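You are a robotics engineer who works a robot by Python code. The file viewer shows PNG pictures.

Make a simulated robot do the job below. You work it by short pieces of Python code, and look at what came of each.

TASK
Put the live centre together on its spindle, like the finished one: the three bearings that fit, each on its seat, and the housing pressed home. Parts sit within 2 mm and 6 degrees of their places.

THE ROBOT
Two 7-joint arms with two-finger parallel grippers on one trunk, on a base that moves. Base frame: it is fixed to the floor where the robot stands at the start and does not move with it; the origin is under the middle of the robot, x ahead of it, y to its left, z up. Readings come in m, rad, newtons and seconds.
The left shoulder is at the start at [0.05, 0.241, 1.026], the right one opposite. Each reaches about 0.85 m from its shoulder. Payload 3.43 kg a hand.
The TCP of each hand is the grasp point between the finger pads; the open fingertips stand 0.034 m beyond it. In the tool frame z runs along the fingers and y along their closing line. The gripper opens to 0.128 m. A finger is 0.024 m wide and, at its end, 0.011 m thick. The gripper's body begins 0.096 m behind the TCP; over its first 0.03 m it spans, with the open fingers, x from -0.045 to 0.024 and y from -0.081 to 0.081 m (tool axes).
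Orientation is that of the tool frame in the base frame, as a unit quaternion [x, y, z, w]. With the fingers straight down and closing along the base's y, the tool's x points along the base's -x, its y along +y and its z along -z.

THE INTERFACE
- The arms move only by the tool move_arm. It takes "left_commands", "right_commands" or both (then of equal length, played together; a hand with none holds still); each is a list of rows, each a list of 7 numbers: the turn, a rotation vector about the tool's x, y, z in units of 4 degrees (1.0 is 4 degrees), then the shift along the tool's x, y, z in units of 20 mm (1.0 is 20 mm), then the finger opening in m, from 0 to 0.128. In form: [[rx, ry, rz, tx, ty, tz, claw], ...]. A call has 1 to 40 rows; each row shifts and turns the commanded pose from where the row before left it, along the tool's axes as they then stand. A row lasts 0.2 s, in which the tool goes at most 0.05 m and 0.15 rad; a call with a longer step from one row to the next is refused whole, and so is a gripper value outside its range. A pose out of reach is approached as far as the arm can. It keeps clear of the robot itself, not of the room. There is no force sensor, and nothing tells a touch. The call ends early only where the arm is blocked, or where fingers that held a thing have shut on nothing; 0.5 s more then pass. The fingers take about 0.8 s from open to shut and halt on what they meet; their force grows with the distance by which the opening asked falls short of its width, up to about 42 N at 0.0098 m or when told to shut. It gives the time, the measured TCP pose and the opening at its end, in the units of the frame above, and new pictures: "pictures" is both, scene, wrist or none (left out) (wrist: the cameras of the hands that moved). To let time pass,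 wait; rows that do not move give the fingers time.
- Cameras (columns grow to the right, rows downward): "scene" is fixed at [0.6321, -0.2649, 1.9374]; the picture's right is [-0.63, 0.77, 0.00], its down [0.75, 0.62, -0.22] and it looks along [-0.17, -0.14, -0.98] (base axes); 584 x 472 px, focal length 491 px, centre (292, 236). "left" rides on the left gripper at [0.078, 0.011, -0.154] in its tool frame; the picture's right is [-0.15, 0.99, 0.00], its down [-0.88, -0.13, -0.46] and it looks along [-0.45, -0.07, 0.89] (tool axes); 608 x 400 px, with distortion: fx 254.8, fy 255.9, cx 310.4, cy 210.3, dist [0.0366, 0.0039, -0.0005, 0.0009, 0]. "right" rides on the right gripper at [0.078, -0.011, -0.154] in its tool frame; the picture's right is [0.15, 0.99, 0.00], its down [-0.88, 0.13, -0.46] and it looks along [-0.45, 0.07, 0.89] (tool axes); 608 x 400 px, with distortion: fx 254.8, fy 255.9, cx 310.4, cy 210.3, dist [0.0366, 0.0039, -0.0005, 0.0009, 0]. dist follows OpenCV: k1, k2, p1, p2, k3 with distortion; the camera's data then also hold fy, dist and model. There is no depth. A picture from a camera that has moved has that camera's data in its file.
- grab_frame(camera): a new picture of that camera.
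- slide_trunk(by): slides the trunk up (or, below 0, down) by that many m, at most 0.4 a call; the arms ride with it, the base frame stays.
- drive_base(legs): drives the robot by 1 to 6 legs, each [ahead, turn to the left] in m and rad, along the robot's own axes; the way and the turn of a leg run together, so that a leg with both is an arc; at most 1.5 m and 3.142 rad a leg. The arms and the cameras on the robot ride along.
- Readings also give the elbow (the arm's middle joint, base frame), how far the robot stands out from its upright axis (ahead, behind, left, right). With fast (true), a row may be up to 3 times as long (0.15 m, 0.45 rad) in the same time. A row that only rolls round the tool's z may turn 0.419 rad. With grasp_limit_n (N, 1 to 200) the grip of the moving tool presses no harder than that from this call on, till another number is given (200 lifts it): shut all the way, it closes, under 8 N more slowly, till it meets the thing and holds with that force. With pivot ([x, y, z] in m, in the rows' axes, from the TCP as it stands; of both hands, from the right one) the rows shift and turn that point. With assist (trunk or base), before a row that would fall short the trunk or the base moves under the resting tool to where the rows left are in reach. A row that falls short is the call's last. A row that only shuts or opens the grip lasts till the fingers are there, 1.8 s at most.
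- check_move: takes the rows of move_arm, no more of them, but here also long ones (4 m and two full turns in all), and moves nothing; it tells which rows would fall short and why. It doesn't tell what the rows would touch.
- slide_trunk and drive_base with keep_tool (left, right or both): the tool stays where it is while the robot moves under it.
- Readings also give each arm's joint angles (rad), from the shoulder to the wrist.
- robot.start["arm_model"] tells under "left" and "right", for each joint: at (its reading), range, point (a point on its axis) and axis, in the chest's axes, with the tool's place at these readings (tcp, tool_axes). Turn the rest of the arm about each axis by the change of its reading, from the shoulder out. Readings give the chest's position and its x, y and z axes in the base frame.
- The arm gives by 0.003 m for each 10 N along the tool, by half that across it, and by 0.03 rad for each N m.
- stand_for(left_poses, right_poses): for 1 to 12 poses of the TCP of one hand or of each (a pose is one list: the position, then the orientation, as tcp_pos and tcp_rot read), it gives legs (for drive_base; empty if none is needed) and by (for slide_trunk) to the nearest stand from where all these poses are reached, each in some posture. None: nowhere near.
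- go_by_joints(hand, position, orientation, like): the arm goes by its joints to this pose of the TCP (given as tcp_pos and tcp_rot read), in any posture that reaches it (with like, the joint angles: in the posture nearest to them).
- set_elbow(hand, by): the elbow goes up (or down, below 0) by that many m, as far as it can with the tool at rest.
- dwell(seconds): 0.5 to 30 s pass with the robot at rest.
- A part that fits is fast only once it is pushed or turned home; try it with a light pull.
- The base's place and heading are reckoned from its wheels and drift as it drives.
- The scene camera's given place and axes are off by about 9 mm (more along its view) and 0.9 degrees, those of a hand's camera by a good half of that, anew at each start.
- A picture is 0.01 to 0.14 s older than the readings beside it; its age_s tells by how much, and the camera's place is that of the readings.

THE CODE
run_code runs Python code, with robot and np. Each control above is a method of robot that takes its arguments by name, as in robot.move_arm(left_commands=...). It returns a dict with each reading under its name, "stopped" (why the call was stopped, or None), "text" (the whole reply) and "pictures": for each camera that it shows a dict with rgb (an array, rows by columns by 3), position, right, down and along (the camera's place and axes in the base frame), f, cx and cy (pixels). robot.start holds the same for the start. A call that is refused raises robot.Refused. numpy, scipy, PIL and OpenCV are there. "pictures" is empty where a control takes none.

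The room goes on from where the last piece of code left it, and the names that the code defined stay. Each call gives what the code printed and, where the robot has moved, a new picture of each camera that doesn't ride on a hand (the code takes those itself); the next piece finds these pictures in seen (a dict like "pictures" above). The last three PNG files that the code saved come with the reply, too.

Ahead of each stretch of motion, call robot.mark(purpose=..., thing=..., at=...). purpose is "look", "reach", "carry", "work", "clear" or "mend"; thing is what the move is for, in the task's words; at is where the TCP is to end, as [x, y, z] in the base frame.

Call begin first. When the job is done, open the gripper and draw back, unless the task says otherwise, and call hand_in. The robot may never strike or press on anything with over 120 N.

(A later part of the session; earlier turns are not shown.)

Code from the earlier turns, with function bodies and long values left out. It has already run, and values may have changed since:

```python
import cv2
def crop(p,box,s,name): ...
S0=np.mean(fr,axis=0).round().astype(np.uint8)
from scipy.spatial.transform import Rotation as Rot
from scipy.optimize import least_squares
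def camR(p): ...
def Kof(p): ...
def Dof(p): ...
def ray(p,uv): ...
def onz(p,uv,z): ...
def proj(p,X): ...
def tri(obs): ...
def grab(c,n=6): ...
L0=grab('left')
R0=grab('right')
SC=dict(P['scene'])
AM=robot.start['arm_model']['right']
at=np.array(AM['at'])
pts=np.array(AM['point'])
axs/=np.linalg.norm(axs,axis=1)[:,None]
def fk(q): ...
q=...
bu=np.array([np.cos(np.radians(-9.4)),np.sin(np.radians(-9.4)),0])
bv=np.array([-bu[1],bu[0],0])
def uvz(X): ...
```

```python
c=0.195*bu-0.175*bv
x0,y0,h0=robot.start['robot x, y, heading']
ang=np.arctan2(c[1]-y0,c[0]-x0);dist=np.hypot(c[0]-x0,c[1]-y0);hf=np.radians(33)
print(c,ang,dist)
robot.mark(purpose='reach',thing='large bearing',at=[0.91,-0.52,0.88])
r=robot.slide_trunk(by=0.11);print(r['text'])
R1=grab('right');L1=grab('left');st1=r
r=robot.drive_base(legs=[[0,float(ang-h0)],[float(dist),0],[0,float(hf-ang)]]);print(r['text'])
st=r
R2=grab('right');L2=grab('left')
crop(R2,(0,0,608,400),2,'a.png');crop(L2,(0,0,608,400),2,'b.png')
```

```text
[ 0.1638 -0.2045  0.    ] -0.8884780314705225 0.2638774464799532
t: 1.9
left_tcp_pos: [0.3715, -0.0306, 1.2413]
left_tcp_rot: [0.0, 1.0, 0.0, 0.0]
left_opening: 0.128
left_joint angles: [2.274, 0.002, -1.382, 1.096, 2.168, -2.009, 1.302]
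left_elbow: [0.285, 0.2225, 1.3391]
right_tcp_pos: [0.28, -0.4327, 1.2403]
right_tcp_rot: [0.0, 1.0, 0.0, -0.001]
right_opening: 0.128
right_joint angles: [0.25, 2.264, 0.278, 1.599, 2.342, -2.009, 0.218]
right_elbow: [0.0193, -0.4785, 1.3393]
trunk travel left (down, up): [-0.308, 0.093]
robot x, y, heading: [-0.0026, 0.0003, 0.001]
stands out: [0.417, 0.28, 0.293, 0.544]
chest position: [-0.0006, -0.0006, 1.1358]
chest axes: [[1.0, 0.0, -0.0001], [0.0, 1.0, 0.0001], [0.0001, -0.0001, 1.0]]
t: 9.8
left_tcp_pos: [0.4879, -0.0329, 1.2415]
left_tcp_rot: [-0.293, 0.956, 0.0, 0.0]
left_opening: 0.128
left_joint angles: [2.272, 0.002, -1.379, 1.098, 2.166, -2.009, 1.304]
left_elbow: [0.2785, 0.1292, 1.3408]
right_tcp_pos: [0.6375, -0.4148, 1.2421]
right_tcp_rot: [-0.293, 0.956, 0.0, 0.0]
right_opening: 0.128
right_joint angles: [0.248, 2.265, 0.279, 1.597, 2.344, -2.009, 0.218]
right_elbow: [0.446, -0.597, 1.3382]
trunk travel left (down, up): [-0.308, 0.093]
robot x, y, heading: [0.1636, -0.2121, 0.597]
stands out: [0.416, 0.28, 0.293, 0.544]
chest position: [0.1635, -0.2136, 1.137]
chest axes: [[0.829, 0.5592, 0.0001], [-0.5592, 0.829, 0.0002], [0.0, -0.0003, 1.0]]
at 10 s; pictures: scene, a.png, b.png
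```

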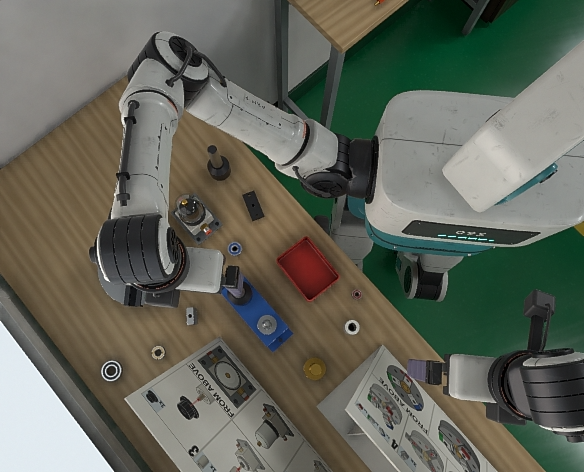

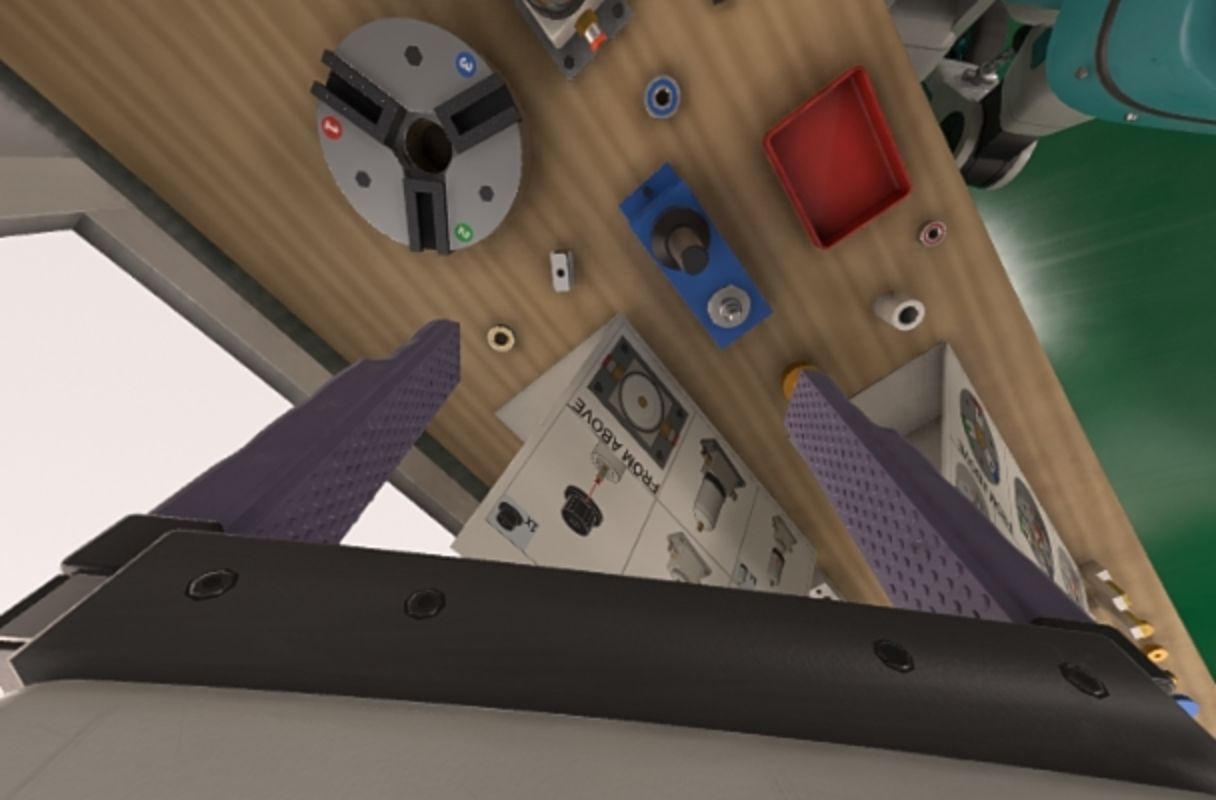

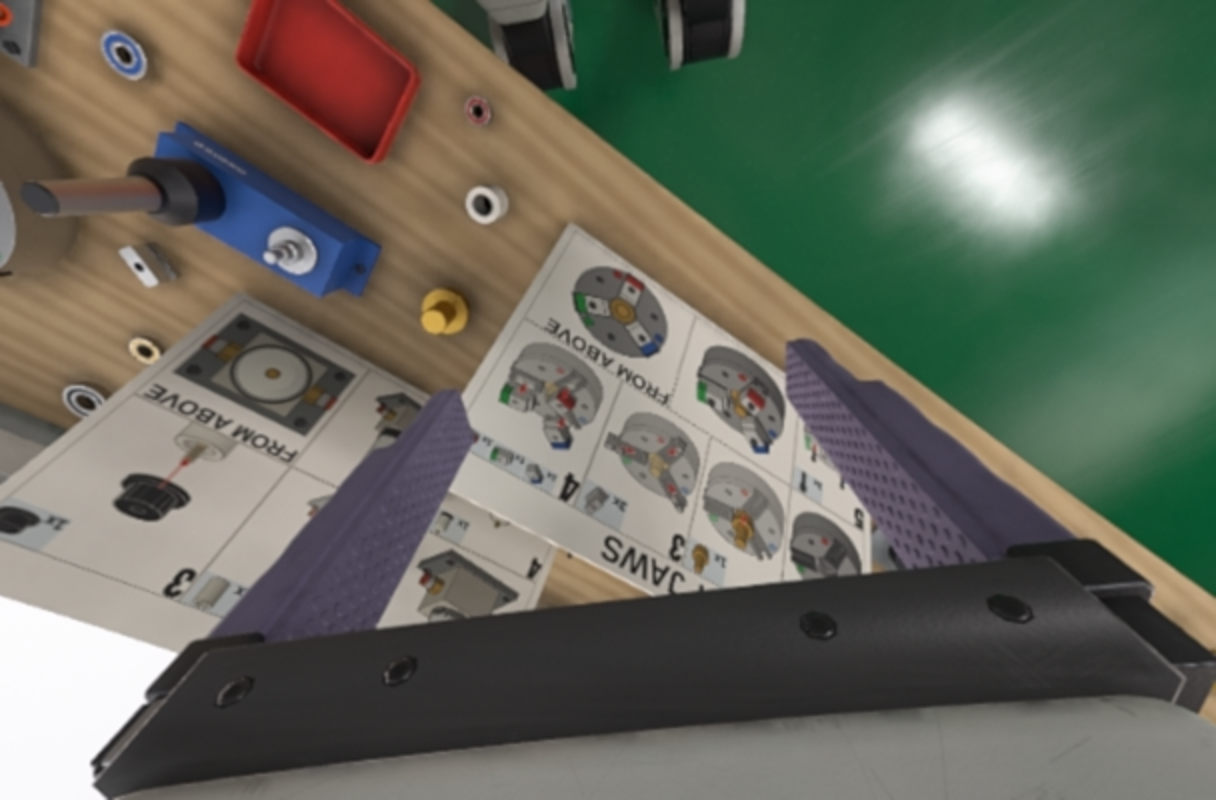

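```python
for p,s,h in [(R0,robot.start,'right'),(R1,st1,'right'),(R2,st,'right'),(L0,robot.start,'left'),(L1,st1,'left'),(L2,st,'left')]:
    Rt=Rot.from_quat(s[h+'_tcp_rot']).as_matrix()
    print(p['position'],Rt.T@(p['position']-s[h+'_tcp_pos']),p['right'],p['along'],s[h+'_tcp_rot'])
S2=grab('scene')
crop(R2,(290,70,410,190),9,'a.png');crop(L2,(0,50,200,170),6,'b.png');crop(S2,(400,280,584,450),6,'c.png')
```

```text
[ 0.2034 -0.4446  1.2853] [ 0.0782 -0.0118 -0.1526] [-0.1465  0.9892  0.0007] [ 0.4512  0.0675 -0.8899] [0.0, 1.0, 0.0, -0.001]
[ 0.2041 -0.4449  1.395 ] [ 0.0762 -0.0122 -0.1545] [-0.1482  0.989   0.0002] [ 0.4507  0.0678 -0.8901] [0.0, 1.0, 0.0, -0.001]
[ 0.5803 -0.4689  1.3956] [ 0.0777 -0.0128 -0.1535] [-0.675   0.7378  0.0007] [ 0.3357  0.3079 -0.8903] [-0.293, 0.956, 0.0, 0.0]
[ 0.2938 -0.0204  1.2856] [ 0.0769  0.0103 -0.1541] [ 0.146   0.9893 -0.0002] [ 0.452  -0.0669 -0.8895] [0.0, 1.0, 0.0, 0.0]
[ 0.2947 -0.0196  1.395 ] [ 0.0768  0.011  -0.1537] [0.1442 0.9895 0.0008] [ 0.4512 -0.065  -0.89  ] [0.0, 1.0, 0.0, 0.0]
[ 0.4178 -0.0669  1.3939] [ 0.0771  0.0111 -0.1524] [-0.431   0.9023 -0.0001] [ 0.4127  0.1969 -0.8893] [-0.293, 0.956, 0.0, 0.0]
at 10 s; pictures: a.png, b.png, c.png
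```

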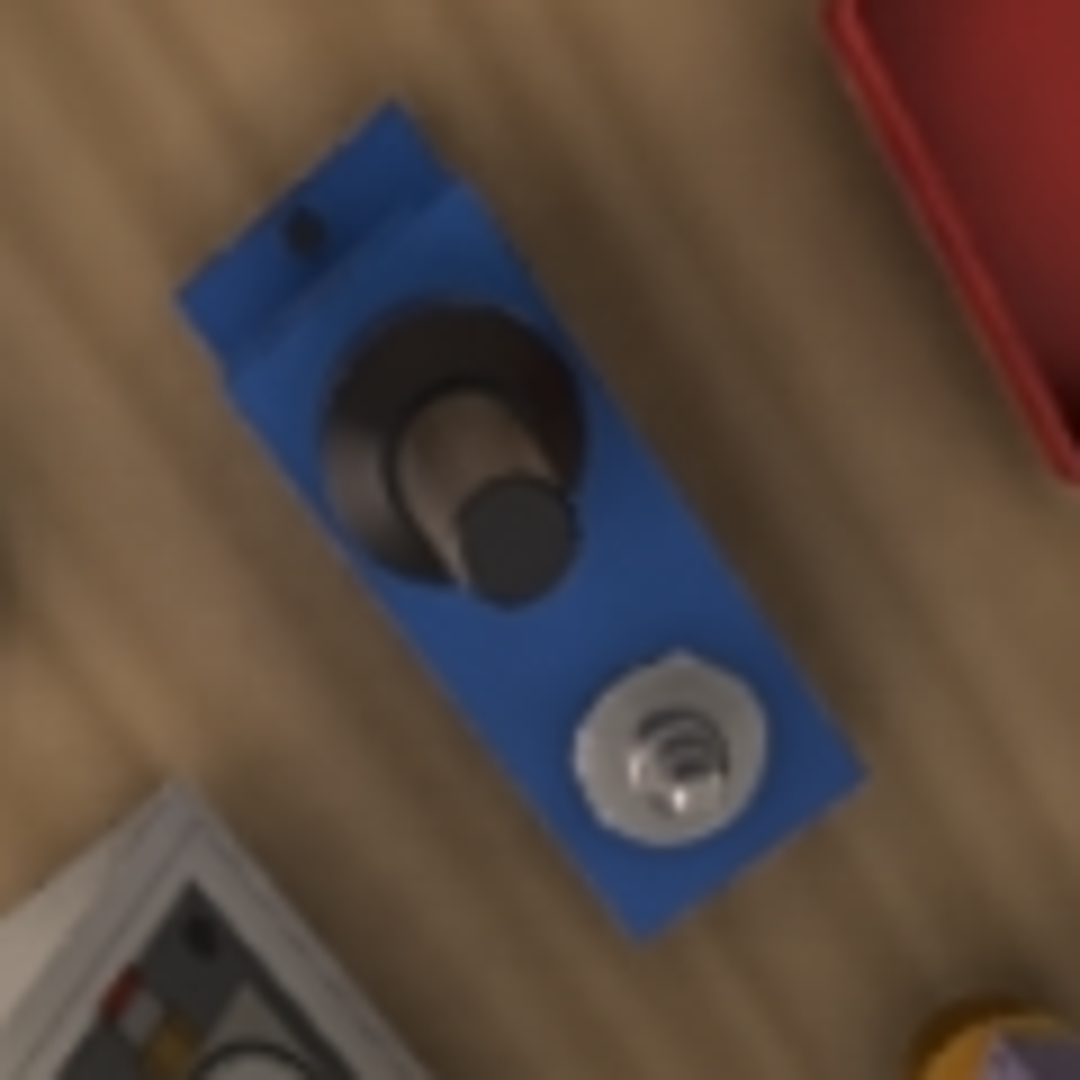

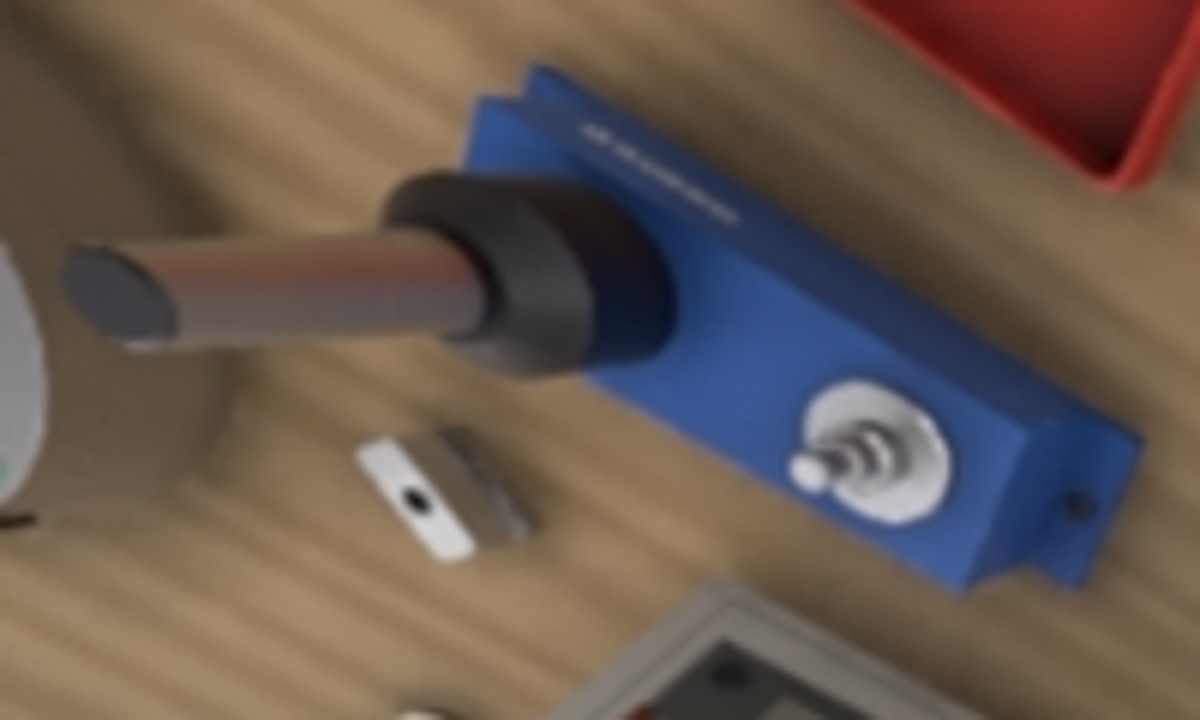

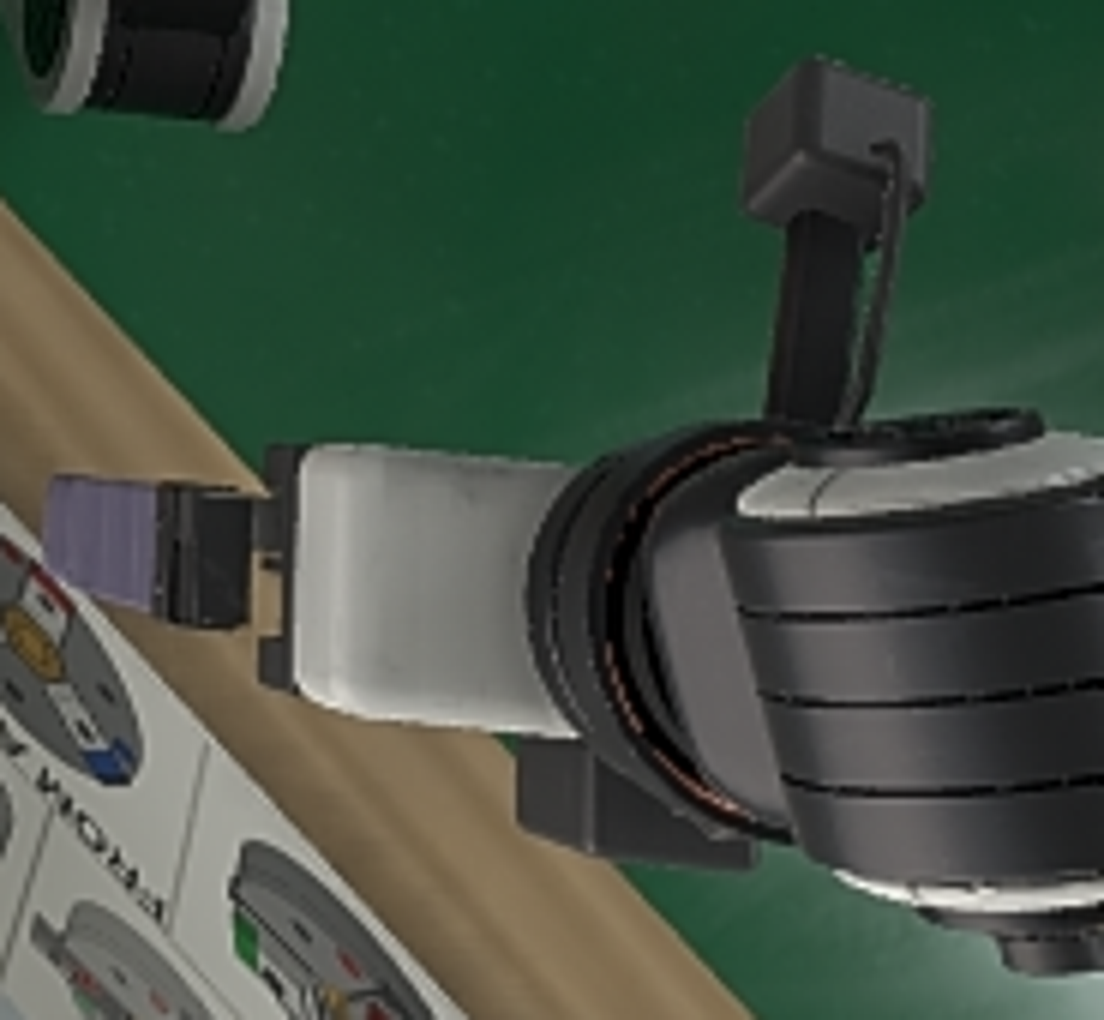

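```python
from scipy.ndimage import map_coordinates, gaussian_filter, spline_filter
from scipy.optimize import minimize
def projRt(p,R,t,X):
    Xc=(np.atleast_2d(X)-t)@R; x=Xc[:,0]/Xc[:,2];y=Xc[:,1]/Xc[:,2];k=Dof(p);r2=x*x+y*y
    g=1+k[0]*r2+k[1]*r2*r2
    xd=x*g+2*k[2]*x*y+k[3]*(r2+2*x*x);yd=y*g+k[2]*(r2+2*y*y)+2*k[3]*x*y
    return np.c_[p['f']*xd+p['cx'],p.get('fy',p['f'])*yd+p['cy']]
def proj(p,X): return projRt(p,camR(p),p['position'],X)
def samp(p,uv):
    if 'spl' not in p: p['spl']=[spline_filter(gaussian_filter(p['rgb'][...,c].astype(float),0.5),3) for c in range(3)]
    return np.stack([map_coordinates(s,[uv[:,1],uv[:,0]],order=3,prefilter=False,mode='nearest') for s in p['spl']],-1)
def circ(p,uv,z,r0,r1):
    X=onz(p,uv,z);R=camR(p)
    rr=np.linspace(r0,r1,10);th=np.linspace(0,2*np.pi,48,endpoint=False)
    G=np.stack([np.outer(rr,np.cos(th)),np.outer(rr,np.sin(th)),np.zeros((10,48))],-1).reshape(-1,3)
    def f(d):
        v=samp(p,projRt(p,R,p['position'],X+G+[d[0]*1e-3,d[1]*1e-3,0])).reshape(10,48,3)
        return (v[:,:24]-v[:,24:]).ravel()
    s=least_squares(f,[0.,0.],diff_step=None,x_scale=1,loss='soft_l1',f_scale=15)
    return proj(p,X+[s.x[0]*1e-3,s.x[1]*1e-3,0])[0],np.sqrt(np.mean(s.fun**2))
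FE={'blue':(.85,.007,.014),'red':(.85,.002,.0105),'thrust':(.85,.006,.017),'big':(.855,.011,.021),'l1':(.9,.006,.011),'l2':(.9,.006,.011),'l3':(.9,.006,.011),
 'h1':(.9,.003,.010),'h2':(.9,.003,.010),'h3':(.9,.003,.010),'blk':(.87,.001,.006),'pl':(.85,.001,.007),'white':(.88,.006,.013),'b1':(.85,.002,.007),'b2':(.85,.002,.007),'flange':(.885,.017,.024)}
V={'S':SC,'R0':R0,'R1':R1,'R2':R2,'L0':L0,'L1':L1,'L2':L2}
ini={'S':{'blue':(234.3,248.4),'red':(356.4,293.8),'thrust':(157.8,352.2),'big':(111,370.4),'l1':(103,262),'l2':(148,296.7),'l3':(158.5,239.5),'h1':(139.7,238),'h2':(110,278),'h3':(159.5,281),'blk':(189.5,315.3),'pl':(252.5,204.8),'white':(351.6,327),'b1':(229.6,280.8),'b2':(280,339.6),'flange':(266.7,324.4)},
'R0':{'blue':(274.8,253.6),'pl':(262.3,206.7),'b1':(291.4,279.3)},
'L0':{'blue':(103,251),'pl':(56,207.3),'red':(223.6,191.4),'white':(247,229.3),'b2':(218,273.3)},
'R2':{'blue':(330.7,48.3),'red':(466,116.7),'thrust':(250,169),'l1':(165.5,63.5),'l2':(231.5,116),'l3':(232.5,32),'h1':(206.5,27.5),'h2':(181.3,89.3),'h3':(243,96.3),'blk':(280,136),'white':(453.2,157.2),'b1':(323.3,95.2),'flange':(364,153)},
'L2':{'blue':(61.5,27.3),'red':(239,55.3),'thrust':(71.7,175.5),'blk':(69,133),'white':(241.3,102.5),'b2':(179.4,133.8),'flange':(146,125)}}
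OBS={}
for v in ini:
    OBS[v]={}
    for n,uv in ini[v].items():
        u,e=circ(V[v],uv,*FE[n]);OBS[v][n]=(u,0.25);print(v,n,u,(u-uv).round(1),round(e,1))
def man(v,n,uv,s=0.6): OBS.setdefault(v,{})[n]=(np.array(uv,float),s)
def cz(box,s,xy): return (box[0]+xy[0]/s-0.5,box[1]+xy[1]/s-0.5)
man('S','ctop',cz((100,320),5,(121,394)));man('R2','ctop',(226,273))
man('S','cbot',cz((100,320),5,(598,84)));man('R2','cbot',cz((290,70),9,(180,772)));man('L2','cbot',cz((0,50),6,(716,578)))
man('S','cdot',cz((100,320),5,(638,277)),.3);man('R2','cdot',(320.7,200.5));man('L2','cdot',(136.5,186.3))
man('S','ftop',cz((190,220),6,(268,405)));man('R2','ftop',cz((290,70),9,(517,540)));man('L2','ftop',cz((0,50),6,(120,293)))
crop(R1,(0,0,608,400),2,'a.png');crop(L1,(0,0,608,400),2,'b.png')
```

```text
S blue [234.1633 248.2526] [-0.1 -0.1] 17.5
S red [356.5283 293.9825] [0.1 0.2] 11.9
S thrust [157.6536 352.2314] [-0.1  0. ] 16.7
S big [110.7601 370.3706] [-0.2 -0. ] 11.4
S l1 [103.2652 261.3513] [ 0.3 -0.6] 9.4
S l2 [147.7064 296.6267] [-0.3 -0.1] 9.3
S l3 [158.4218 239.2802] [-0.1 -0.2] 5.4
S h1 [139.7861 237.7534] [ 0.1 -0.2] 4.5
S h2 [110.1178 278.4025] [0.1 0.4] 3.5
S h3 [159.6261 280.9123] [ 0.1 -0.1] 4.0
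S blk [189.6734 315.5268] [0.2 0.2] 7.2
S pl [252.606  204.8787] [0.1 0.1] 3.0
S white [351.7513 326.7653] [ 0.2 -0.2] 14.5
S b1 [229.247 280.617] [-0.4 -0.2] 11.1
S b2 [280.1052 339.5218] [ 0.1 -0.1] 4.9
S flange [266.5586 324.2537] [-0.1 -0.1] 11.0
R0 blue [274.8746 253.9293] [0.1 0.3] 10.2
R0 pl [262.2081 206.6191] [-0.1 -0.1] 1.4
R0 b1 [291.8027 278.9331] [ 0.4 -0.4] 9.0
L0 blue [102.8286 251.4816] [-0.2  0.5] 7.7
L0 pl [ 55.7056 207.0795] [-0.3 -0.2] 1.8
L0 red [223.6843 191.9229] [0.1 0.5] 34.3
L0 white [247.0246 229.3666] [0.  0.1] 9.3
L0 b2 [217.6354 273.3363] [-0.4  0. ] 7.4
R2 blue [330.7255  48.4136] [0.  0.1] 8.4
R2 red [466.0841 116.4834] [ 0.1 -0.2] 9.5
R2 thrust [249.9468 169.1123] [-0.1  0.1] 15.5
R2 l1 [165.4774  63.3449] [-0.  -0.2] 10.1
R2 l2 [231.3207 115.8977] [-0.2 -0.1] 8.0
R2 l3 [232.5705  31.9786] [ 0.1 -0. ] 5.1
R2 h1 [206.3034  27.4368] [-0.2 -0.1] 2.4
R2 h2 [181.0126  89.1481] [-0.3 -0.2] 3.7
R2 h3 [242.7464  96.302 ] [-0.3  0. ] 3.0
R2 blk [279.8709 136.0448] [-0.1  0. ] 3.0
R2 white [453.4693 157.2611] [0.3 0.1] 12.4
R2 b1 [323.6923  95.7533] [0.4 0.6] 4.9
R2 flange [363.9166 153.4703] [-0.1  0.5] 14.2
L2 blue [61.2818 26.9366] [-0.2 -0.4] 11.2
L2 red [238.6023  55.2561] [-0.4 -0. ] 6.1
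L2 thrust [ 71.9616 175.3145] [ 0.3 -0.2] 19.7
L2 blk [ 69.0014 133.0765] [0.  0.1] 4.2
L2 white [241.0085 102.2651] [-0.3 -0.2] 13.0
L2 b2 [178.883  133.7253] [-0.5 -0.1] 5.9
L2 flange [145.4072 125.4827] [-0.6  0.5] 26.7
at 10 s; pictures: a.png, b.png
```

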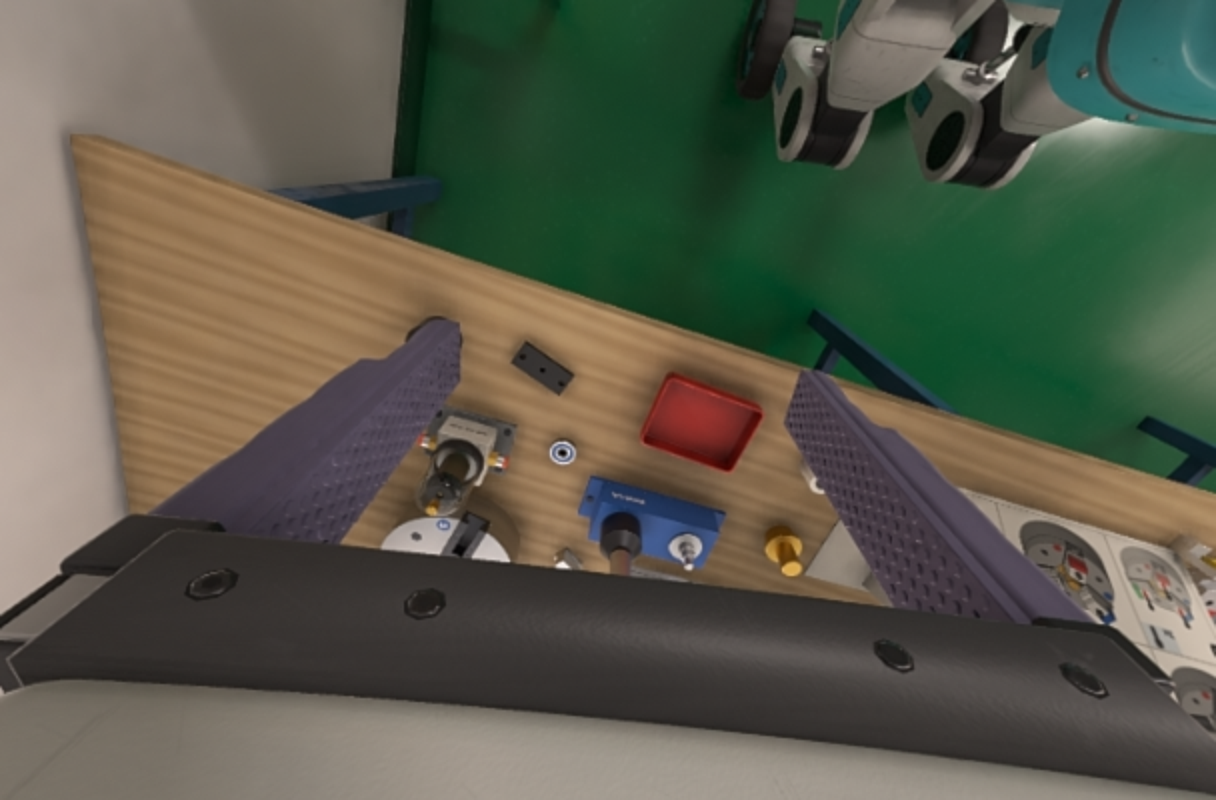

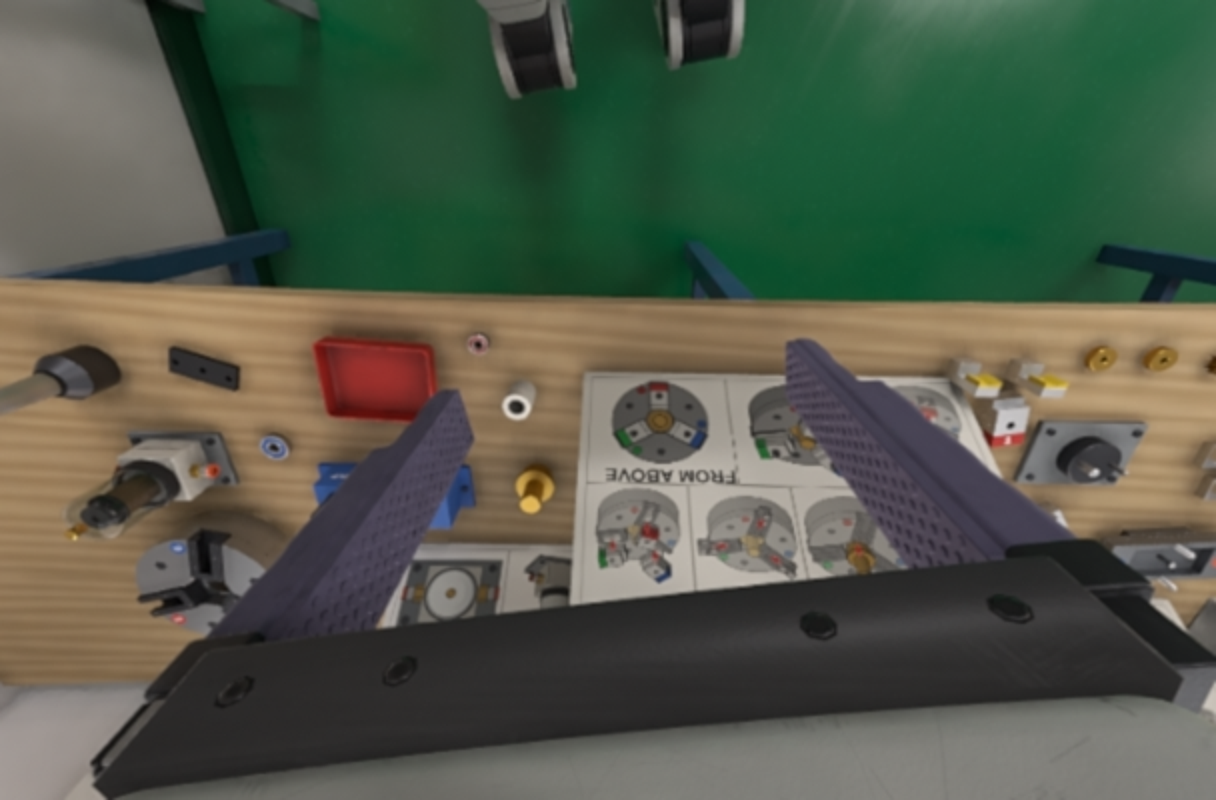

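```python
ini2={'R1':{'blue':(281,226),'pl':(271,184.7),'b1':(296,247),'l3':(221.3,262),'h1':(208,268)},
'L1':{'blue':(137,223.2),'pl':(101.5,185),'red':(238.7,172.3),'white':(257.6,203.2),'b2':(232.5,243.5),'l3':(88.5,274),'h1':(80.3,282.6),'l1':(89.3,309.5)}}
for v in ini2:
    OBS[v]={}
    for n,uv in ini2[v].items():
        u,e=circ(V[v],uv,*FE[n]);OBS[v][n]=(u,0.3)
man('L1','cdot',(225.5,296.5))
for v,n in [('L0','red'),('S','b1'),('L2','flange')]: OBS[v][n]=(OBS[v][n][0],0.8)
STAND={'S':0,'R0':0,'R1':0,'L0':0,'L1':0,'R2':1,'L2':1}
TOOLOBS=[]
# nominal mount of the right camera in the tool frame
def mount_nom(views):
    Rs=[Rot.from_quat(s['right_tcp_rot']).as_matrix().T@camR(p) for p,s in views]; return Rot.from_matrix(Rs).mean().as_matrix()
MR=mount_nom([(R0,robot.start),(R1,st1),(R2,st)]);Mt=np.array([0.078,-0.011,-0.154]);print(MR.T)
def rv(x): return cv2.Rodrigues(np.array(x,float))[0]
PTS={};REF=1;TCPR={}
def BA(verbose=True):
    global CAL,POSE
    views=list(OBS);names=[n for n in sorted({n for v in views for n in OBS[v]}) if sum(n in OBS[v] for v in views)>=2]
    for n in names:
        if n not in PTS: PTS[n]=tri([(V[v],OBS[v][n][0]) for v in views if n in OBS[v]])[0]
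    stands=[s for s in sorted(set(STAND.values())) if s!=REF]
    idx={};sig=[];x0=[]
    def add(k,s,x=None):
        idx[k]=slice(len(sig),len(sig)+len(s));sig.extend(s);x0.extend(np.zeros(len(s)) if x is None else x)
    add('R',[.009]*3+[.005]*3);add('L',[.009]*3+[.005]*3);add('S',[.016]*3+[.009,.009,.015]);add('fw',[.004]);add('fz',[.0007])
    for s in stands: add(('st',s),[.01,.01,.03])
    for v in views:
        if v[0]!='S': add(('v',v),[.0012]*3+[.0005]*3)
    for n in names: add(('p',n),[1.]*3,PTS[n])
    sig=np.array(sig);x0=np.array(x0);CR={v:camR(V[v]) for v in views}
    def pose(x,v,tool=False):
        R=CR[v];t=V[v]['position']
        if v[0]!='S':
            e=x[idx[('v',v)]];R=rv(e[:3])@R;t=t+e[3:]
        if tool: R=R@MR.T;t=t-R@Mt
        else: m=x[idx[v[0]]];t=t+R@m[3:];R=R@rv(m[:3])
        if STAND[v]!=REF and tool!='raw':
            d=x[idx[('st',STAND[v])]];Z=rv([0,0,d[2]]);c=np.array([.16,-.2,0]);R=Z@R;t=Z@(t-c)+c+[d[0],d[1],0]
        return R,t
    def res(x,show=False):
        out=[(x-x0)/sig]
        for v in views:
            ns=[n for n in OBS[v] if n in names]
            if not ns: continue
            R,t=pose(x,v);e=projRt(V[v],R,t,np.array([x[idx[('p',n)]] for n in ns]))-np.array([OBS[v][n][0] for n in ns])
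            w=e/np.array([OBS[v][n][1] for n in ns])[:,None];nn=np.linalg.norm(w,axis=1,keepdims=True)
            out.append((w/(1+(nn/2.5)**2)**.25).ravel())
            if v in TCPR: out.append((pose(x,v,'raw')[1]-TCPR[v])/.0007)
            if show: print(v,len(ns),'rms %.2f'%np.sqrt((e**2).mean()),[(n,k.round(1)) for n,k in zip(ns,e) if np.hypot(*k)>.7],(x[idx[('v',v)]]*1e3).round(1) if v[0]!='S' else '')
        m=x[idx['R']]
        for (sx,y,z),uv in TOOLOBS:
            e=projRt(R2,MR@rv(m[:3]),Mt+MR@m[3:],np.array([sx*(.010+x[idx['fw']][0]),y,z+x[idx['fz']][0]]))[0]-uv;out.append(e/.7)
            if show: print('tip',e.round(1))
        return np.concatenate(out)
    s=least_squares(res,x0,x_scale=np.minimum(sig,.005),method='lm')
    x=s.x;C=np.sqrt(np.diag(np.linalg.inv(s.jac.T@s.jac)))
    for n in names: PTS[n]=x[idx[('p',n)]].copy()
    CAL={k:x[idx[k]].copy() for k in idx};POSE={v:(pose(x,v),pose(x,v,True)) for v in views}
    if verbose:
        res(x,True)
        for k in idx:
            if k[0]!='v': print(k,(x[idx[k]]*1e3).round(1),'+-',(C[idx[k]]*1e3).round(1))
def cal(v):
    p=dict(V[v]);(R,t),_=POSE[v];p['position']=t;p['right'],p['down'],p['along']=R.T;return p
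BA()
crop(R2,(200,145,250,205),16,'a.png');crop(R0,(380,170,430,230),16,'b.png')
```

```text
[[ 0.1468  0.9892 -0.0004]
 [-0.8799  0.1304 -0.457 ]
 [-0.452   0.0674  0.8895]]
S 19 rms 0.27 [('b1', array([1. , 1.1]))] 
R0 3 rms 0.08 [] [ 0.2 -0.   0.3  0.   0.1  0. ]
L0 5 rms 0.09 [] [ 0.5  0.   0.1 -0.   0.1 -0.1]
R2 17 rms 0.15 [] [-0.1 -0.2 -0.4  0.  -0.1  0. ]
L2 10 rms 0.15 [] [ 0.2  0.3  0.4 -0.   0.1 -0. ]
R1 5 rms 1.30 [('b1', array([-4.1, -0.6]))] [-0.1  0.   0.   0.  -0.  -0.1]
L1 9 rms 0.13 [] [-0.7 -0.  -0.5 -0.  -0.2  0.1]
R [-3.2 -7.9  1.7 -4.   2.9  3.6] +- [3.6 4.8 5.3 3.8 3.8 3.6]
L [ 6.9 -1.3  1.3 -1.5 -0.9 -2.6] +- [2.9 5.2 5.3 3.8 3.6 3.6]
S [-2.8 11.9  7.4 14.4  0.9 -0.3] +- [4.7 5.1 5.7 5.4 5.3 5.8]
fw [0.] +- [4.]
fz [-0.] +- [0.7]
('st', 0) [-6.2 -2.6 14.3] +- [3.1 2.6 2. ]
('p', 'b1') [ 594.4 -431.5  858.6] +- [3.9 4.4 5.8]
('p', 'b2') [ 619.7 -267.6  859.3] +- [3.8 4.1 5.8]
('p', 'blk') [ 704.6 -447.6  875.7] +- [4.1 4.5 5.9]
('p', 'blue') [ 532.5 -474.   859.9] +- [4.  4.5 5.8]
('p', 'cbot') [ 698.8 -373.7  854.9] +- [4.1 4.4 6.3]
('p', 'cdot') [ 741.6 -303.3  908.8] +- [4.  4.1 5.7]
('p', 'ctop') [ 848.8 -395.3 1113.3] +- [4.5 4.2 4.9]
('p', 'flange') [ 614.4 -307.9  904.6] +- [3.7 4.  5.6]
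('p', 'ftop') [ 600.7 -390.8 1028. ] +- [3.7 4.  4.8]
('p', 'h1') [ 648.1 -634.3  906.8] +- [4.3 5.4 5.8]
('p', 'h2') [ 751.5 -622.   906.4] +- [4.6 5.5 6.7]
('p', 'h3') [ 689.  -538.4  906.9] +- [4.2 4.9 6.6]
('p', 'l1') [ 734.5 -658.1  907.3] +- [4.6 5.7 6. ]
('p', 'l2') [ 729.1 -535.2  906.7] +- [4.3 4.9 6.4]
('p', 'l3') [ 625.1 -601.4  907.3] +- [4.2 5.2 5.8]
('p', 'pl') [ 429.7 -507.9  858.4] +- [4.1 4.7 5.8]
('p', 'red') [ 438.1 -200.7  861.5] +- [3.9 4.  5.8]
('p', 'thrust') [ 807.  -451.1  858.4] +- [4.5 4.7 6.2]
('p', 'white') [ 503.7 -167.5  891.5] +- [3.7 3.9 5.6]
at 10 s; pictures: a.png, b.png
```

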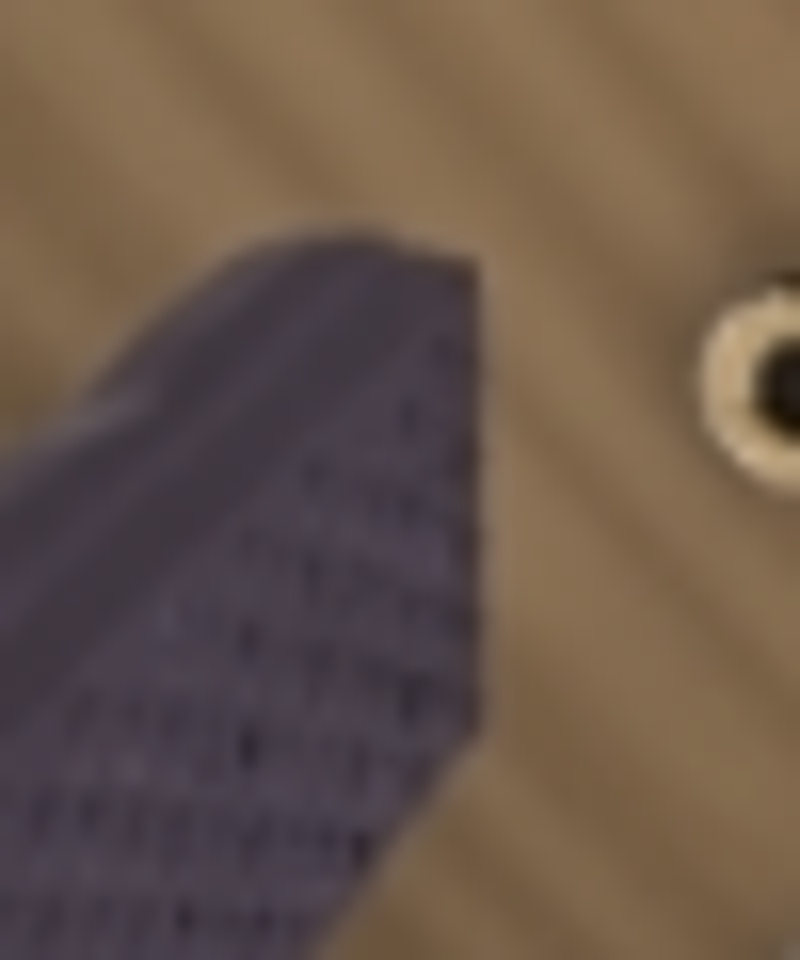

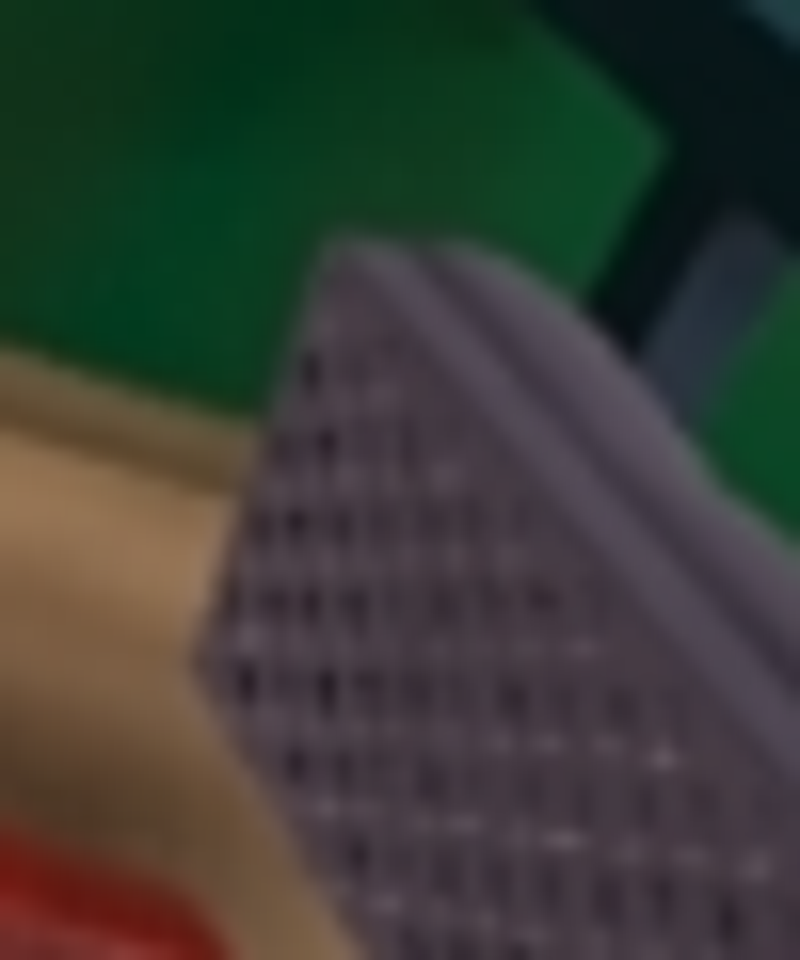

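```python
del OBS['R1']['b1']
TOOLOBS[:]=[((1,-.064,.034),cz((200,145),16,(480,256))),((-1,-.064,.034),cz((200,145),16,(485,735))),((1,.064,.034),cz((380,170),16,(328,230))),((-1,.064,.034),cz((380,170),16,(188,668)))]
TCPR.update({'R0':np.array(robot.start['right_tcp_pos']),'R1':np.array(st1['right_tcp_pos']),'R2':np.array(st['right_tcp_pos'])})
BA()
big=onz(cal('S'),OBS['S']['big'][0],PTS['thrust'][2]+.004)
for n,X in list(PTS.items())+[('big',big)]: print(n,uvz(X))
Rc=np.array(st['chest axes']).T;sh=np.array(st['chest position'])+Rc@pts[1];print('shoulder',sh,uvz(sh))
print('far edge',[uvz(onz(cal('R2'),uv,.85)) for uv in [(5,37),(140,150),(225,240)]], [uvz(onz(cal('S'),uv,.85)) for uv in [(0,273),(150,470)]])
print('card foot',uvz(onz(cal('R2'),(247.5,206),.853)))
```

```text
S 19 rms 0.26 [('b1', array([0.9, 1. ]))] 
R0 3 rms 0.09 [] [ 0.5  0.1  0.4 -0.   0.3  0.4]
L0 5 rms 0.09 [] [ 0.4 -0.   0.1 -0.   0.1 -0. ]
R2 17 rms 0.15 [] [ 0.2  0.1 -0.2 -0.3  0.4  0.2]
L2 10 rms 0.15 [] [ 0.4  0.2  0.5 -0.   0.2 -0. ]
R1 4 rms 0.07 [] [ 0.2  0.1  0.4 -0.5  0.4 -0.1]
L1 9 rms 0.15 [] [-0.8  0.2 -0.6 -0.  -0.3  0. ]
tip [ 0.1 -0. ]
tip [ 0.1 -0.2]
tip [0. 0.]
tip [-0.2  0.1]
R [-5.9 -7.7  3.5 -2.1  0.7  7.3] +- [3.5 4.5 3.1 1.  0.8 1. ]
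L [ 6.2  0.1  3.9 -1.4 -1.9 -0.2] +- [2.8 4.7 3.7 3.3 1.9 2.3]
S [-4.4 14.1  9.  14.3  0.6  5.9] +- [4.5 4.6 4.2 4.6 4.9 4.6]
fw [1.8] +- [0.3]
fz [-0.1] +- [0.7]
('st', 0) [-6.3 -2.1 14.8] +- [2.9 1.7 2. ]
('p', 'b1') [ 593.1 -428.7  857.6] +- [1.4 1.6 3.9]
('p', 'b2') [ 618.5 -265.3  858.4] +- [1.5 2.1 4. ]
('p', 'blk') [ 702.7 -444.7  874.3] +- [1.5 1.6 4. ]
('p', 'blue') [ 531.4 -470.7  858.5] +- [1.4 1.5 3.9]
('p', 'cbot') [ 697.  -371.1  853.8] +- [1.7 1.9 4.6]
('p', 'cdot') [ 739.7 -301.2  907.7] +- [1.7 1.9 3.9]
('p', 'ctop') [ 846.3 -393.4 1110.8] +- [2.5 1.5 3.1]
('p', 'flange') [ 613.1 -305.6  903.3] +- [1.3 1.8 3.8]
('p', 'ftop') [ 599.3 -388.4 1026.1] +- [1.1 1.2 2.9]
('p', 'h1') [ 646.1 -630.3  905.2] +- [1.4 2.2 4. ]
('p', 'h2') [ 749.  -618.3  904.6] +- [2.  2.3 5.1]
('p', 'h3') [ 687.  -535.1  905.1] +- [1.5 1.7 5.1]
('p', 'l1') [ 732.  -654.1  905.7] +- [1.8 2.5 4.2]
('p', 'l2') [ 726.9 -532.   905. ] +- [1.7 1.7 4.8]
('p', 'l3') [ 623.3 -597.6  905.8] +- [1.3 1.9 3.9]
('p', 'pl') [ 429.  -504.3  856.8] +- [1.7 1.7 4. ]
('p', 'red') [ 437.8 -198.5  860.4] +- [1.9 2.3 4. ]
('p', 'thrust') [ 804.5 -448.3  857. ] +- [2.1 1.8 4.4]
('p', 'white') [ 503.1 -165.6  890.5] +- [1.7 2.4 3.7]
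b1 [ 0.6551 -0.3261  0.8576]
b2 [ 0.6535 -0.1607  0.8584]
blk [ 0.7659 -0.3239  0.8743]
blue [ 0.6011 -0.3776  0.8585]
cbot [ 0.7483 -0.2523  0.8538]
cdot [ 0.779  -0.1763  0.9077]
ctop [ 0.8992 -0.2499  1.1108]
flange [ 0.6547 -0.2013  0.9033]
ftop [ 0.6547 -0.2853  1.0261]
h1 [ 0.7403 -0.5163  0.9052]
h2 [ 0.84   -0.4877  0.9046]
h3 [ 0.7652 -0.4158  0.9051]
l1 [ 0.829  -0.5258  0.9057]
l2 [ 0.804  -0.4061  0.905 ]
l3 [ 0.7125 -0.4878  0.9058]
pl [ 0.5056 -0.4274  0.8568]
red [ 0.4643 -0.1243  0.8604]
thrust [ 0.867  -0.3108  0.857 ]
white [ 0.5234 -0.0812  0.8905]
big [ 0.9626 -0.3452  0.861 ]
shoulder [ 0.3398 -0.3856  1.137 ] [ 0.3982 -0.3249  1.137 ]
far edge [array([ 1.0292, -0.7244,  0.85  ]), array([ 1.0213, -0.4814,  0.85  ]), array([ 1.0514, -0.2164,  0.85  ])] [array([ 1.0253, -0.6738,  0.85  ]), array([ 1.0229, -0.1372,  0.85  ])]
card foot [ 0.937  -0.2499  0.853 ]
at 10 s; pictures: none, as the robot has not moved
```

```python
from scipy.interpolate import PchipInterpolator, CubicSpline
from scipy.spatial.transform import Slerp
def B(u,v,z): return u*bu+v*bv+np.array([0,0,z])
def ori(psi,tilt=0):
    return Rot.from_euler('z',psi-9.4,degrees=True).as_matrix()@np.diag([-1.,1,-1])@Rot.from_euler('y',-tilt,degrees=True).as_matrix()
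print(uvz(ori(0,10)[:,2]),uvz(ori(90,10)[:,0]))
def rows_path(p0,Ra,wps,Rb,g0,g1=None,step=.04,rstep=.12,nmin=2,rspan=(0,1)):
    W=np.array([p0]+list(wps));d=np.r_[0,np.cumsum(np.linalg.norm(np.diff(W,axis=0),axis=1)+1e-9)]
    f=PchipInterpolator(d/d[-1],W);a=np.linalg.norm(Rot.from_matrix(Ra.T@Rb).as_rotvec())
    n=max(nmin,int(np.ceil(1.3*max(d[-1]/step,a/rstep/(rspan[1]-rspan[0])))))
    t=np.arange(1,n+1)/n;s=.5*t+.5*(.5-.5*np.cos(np.pi*t))
    sl=Slerp([0,1],Rot.from_matrix([Ra,Rb]));rows=[];p=np.array(p0);R=Ra
    if g1 is None: g1=g0
    for k in s:
        pn=f(k);Rn=sl(np.clip((k-rspan[0])/(rspan[1]-rspan[0]),0,1)).as_matrix()
        rows.append([float(x) for x in list(Rot.from_matrix(R.T@Rn).as_rotvec()/np.radians(4))+list(R.T@(pn-p)/.02)+[g1]])
        p,R=pn,Rn
    return rows
Rn,pn=POSE['R2'][1]
rows=rows_path(pn,Rn,[B(.81,-.375,1.17),B(.90,-.385,1.03)],ori(40,10),.128,.066)
r=robot.check_move(right_commands=rows);print(len(rows),r['text'])
crop(S0,(0,260,160,472),5,'a.png');crop(R2,(0,20,240,280),4,'b.png')
```

```text
[ 0.1736 -0.     -0.9848] [ 0.     -0.9848 -0.1736]
11 every row is in reach
at 10 s; pictures: scene, a.png, b.png
```

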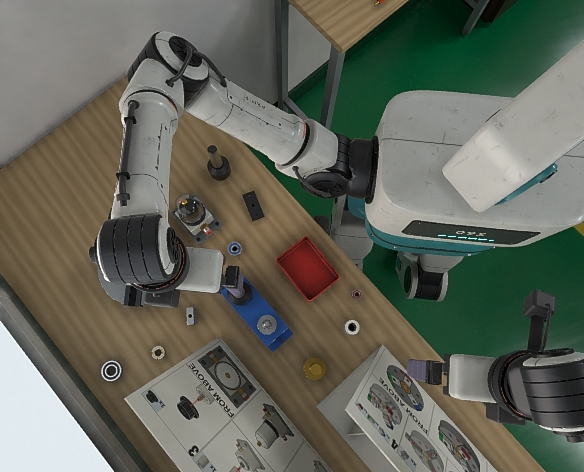

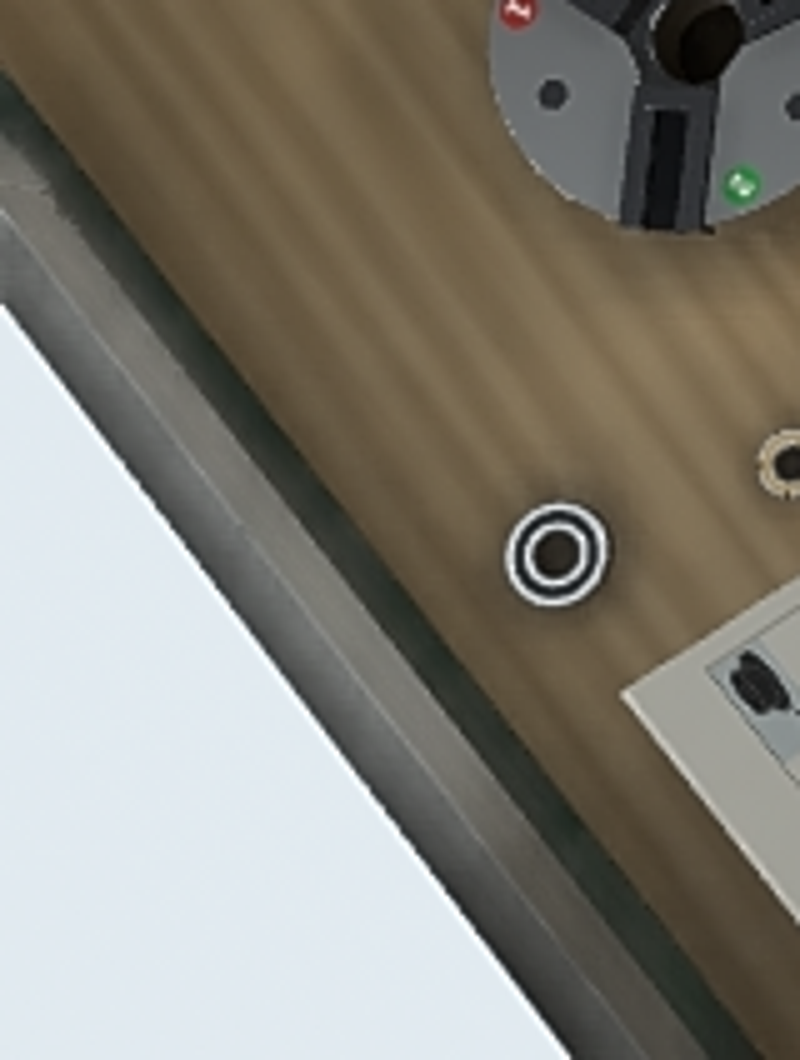

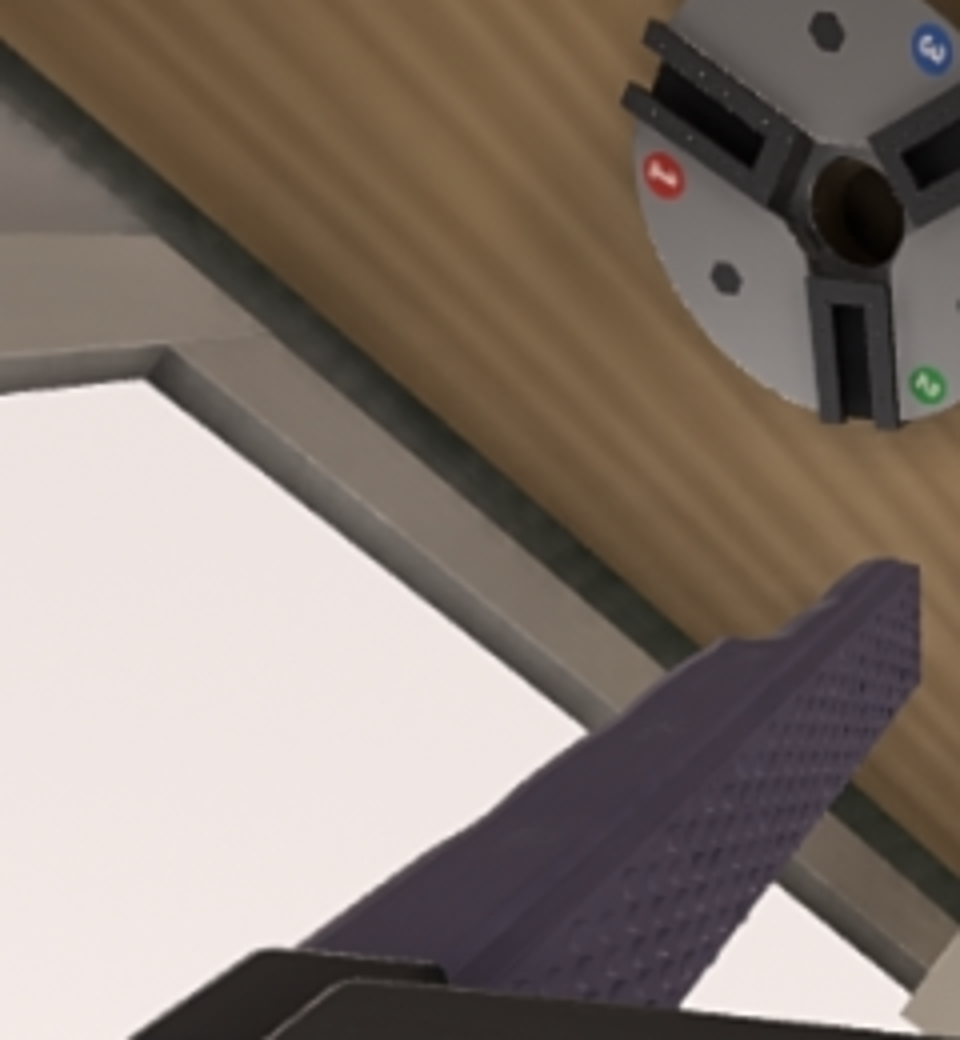

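```python
def lineuz(obs):
    A=[];b=[]
    for p,uv in obs:
        o,d=ray(p,uv);o=uvz(o);d=uvz(d);n=np.array([d[2],-d[0]]);A.append(n);b.append(n@o[[0,2]])
    return np.linalg.lstsq(np.array(A),np.array(b),rcond=None)[0]
fr=lineuz([(cal('S'),(47.5,364.5)),(cal('R2'),(99.5,150.7))]);print('window frame u,z',fr)
CMD={'p':pn.copy(),'R':Rn.copy(),'g':.128};CUR=1;LAST=None
def go(wps,R=None,g=None,limit=None,**kw):
    global LAST
    R=CMD['R'] if R is None else R;g=CMD['g'] if g is None else g
    rows=rows_path(CMD['p'],CMD['R'],wps,R,g,g,**kw)
    c=robot.check_move(right_commands=rows)['text']
    if 'every row is in reach' not in c: raise Exception(c)
    ex={} if limit is None else {'grasp_limit_n':limit}
    r=robot.move_arm(right_commands=rows,**ex);LAST=r
    CMD.update(p=np.array(wps[-1],float),R=R,g=g);rep(r);return r
def rep(r):
    print('t',r['t'],'stopped',r['stopped'],'tcp-cmd mm',((np.array(r['right_tcp_pos'])-CMD['p'])*1e3).round(1),'rot deg',np.degrees(Rot.from_matrix(CMD['R'].T@Rot.from_quat(r['right_tcp_rot']).as_matrix()).as_rotvec()).round(2),'open',r['right_opening'])
    print('  q',r['right_joint angles'],'elbow uvz',uvz(np.array(r['right_elbow'])),'chest',r['chest position'])
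def shot(name):
    V[name]=grab('right');STAND[name]=CUR;TCPR[name]=np.array(LAST['right_tcp_pos']);OBS[name]={}
    return V[name]
def pre(v):
    p=dict(V[v]);m=CAL[v[0]];R=camR(p);p['position']=p['position']+R@m[3:];R=R@rv(m[:3]);p['right'],p['down'],p['along']=R.T;return p
assert fr[0]>1.0
robot.mark(purpose='reach',thing='large bearing',at=[float(big[0]),float(big[1]),.887])
go([B(.81,-.375,1.17),B(.90,-.385,1.03)],ori(40,10),.070)
shot('R3');crop(V['R3'],(0,0,608,400),2,'a.png')
```

```text
window frame u,z [1.0344 0.916 ]
t 12.4 stopped None tcp-cmd mm [1.7 0.  0.6] rot deg [-0.05  0.11 -0.15] open 0.0699
  q [0.211, 1.892, -0.197, 1.375, 1.911, -1.484, -0.194] elbow uvz [ 0.599  -0.5408  1.2334] chest [0.1634, -0.2133, 1.1367]
at 12 s; pictures: scene, a.png
```

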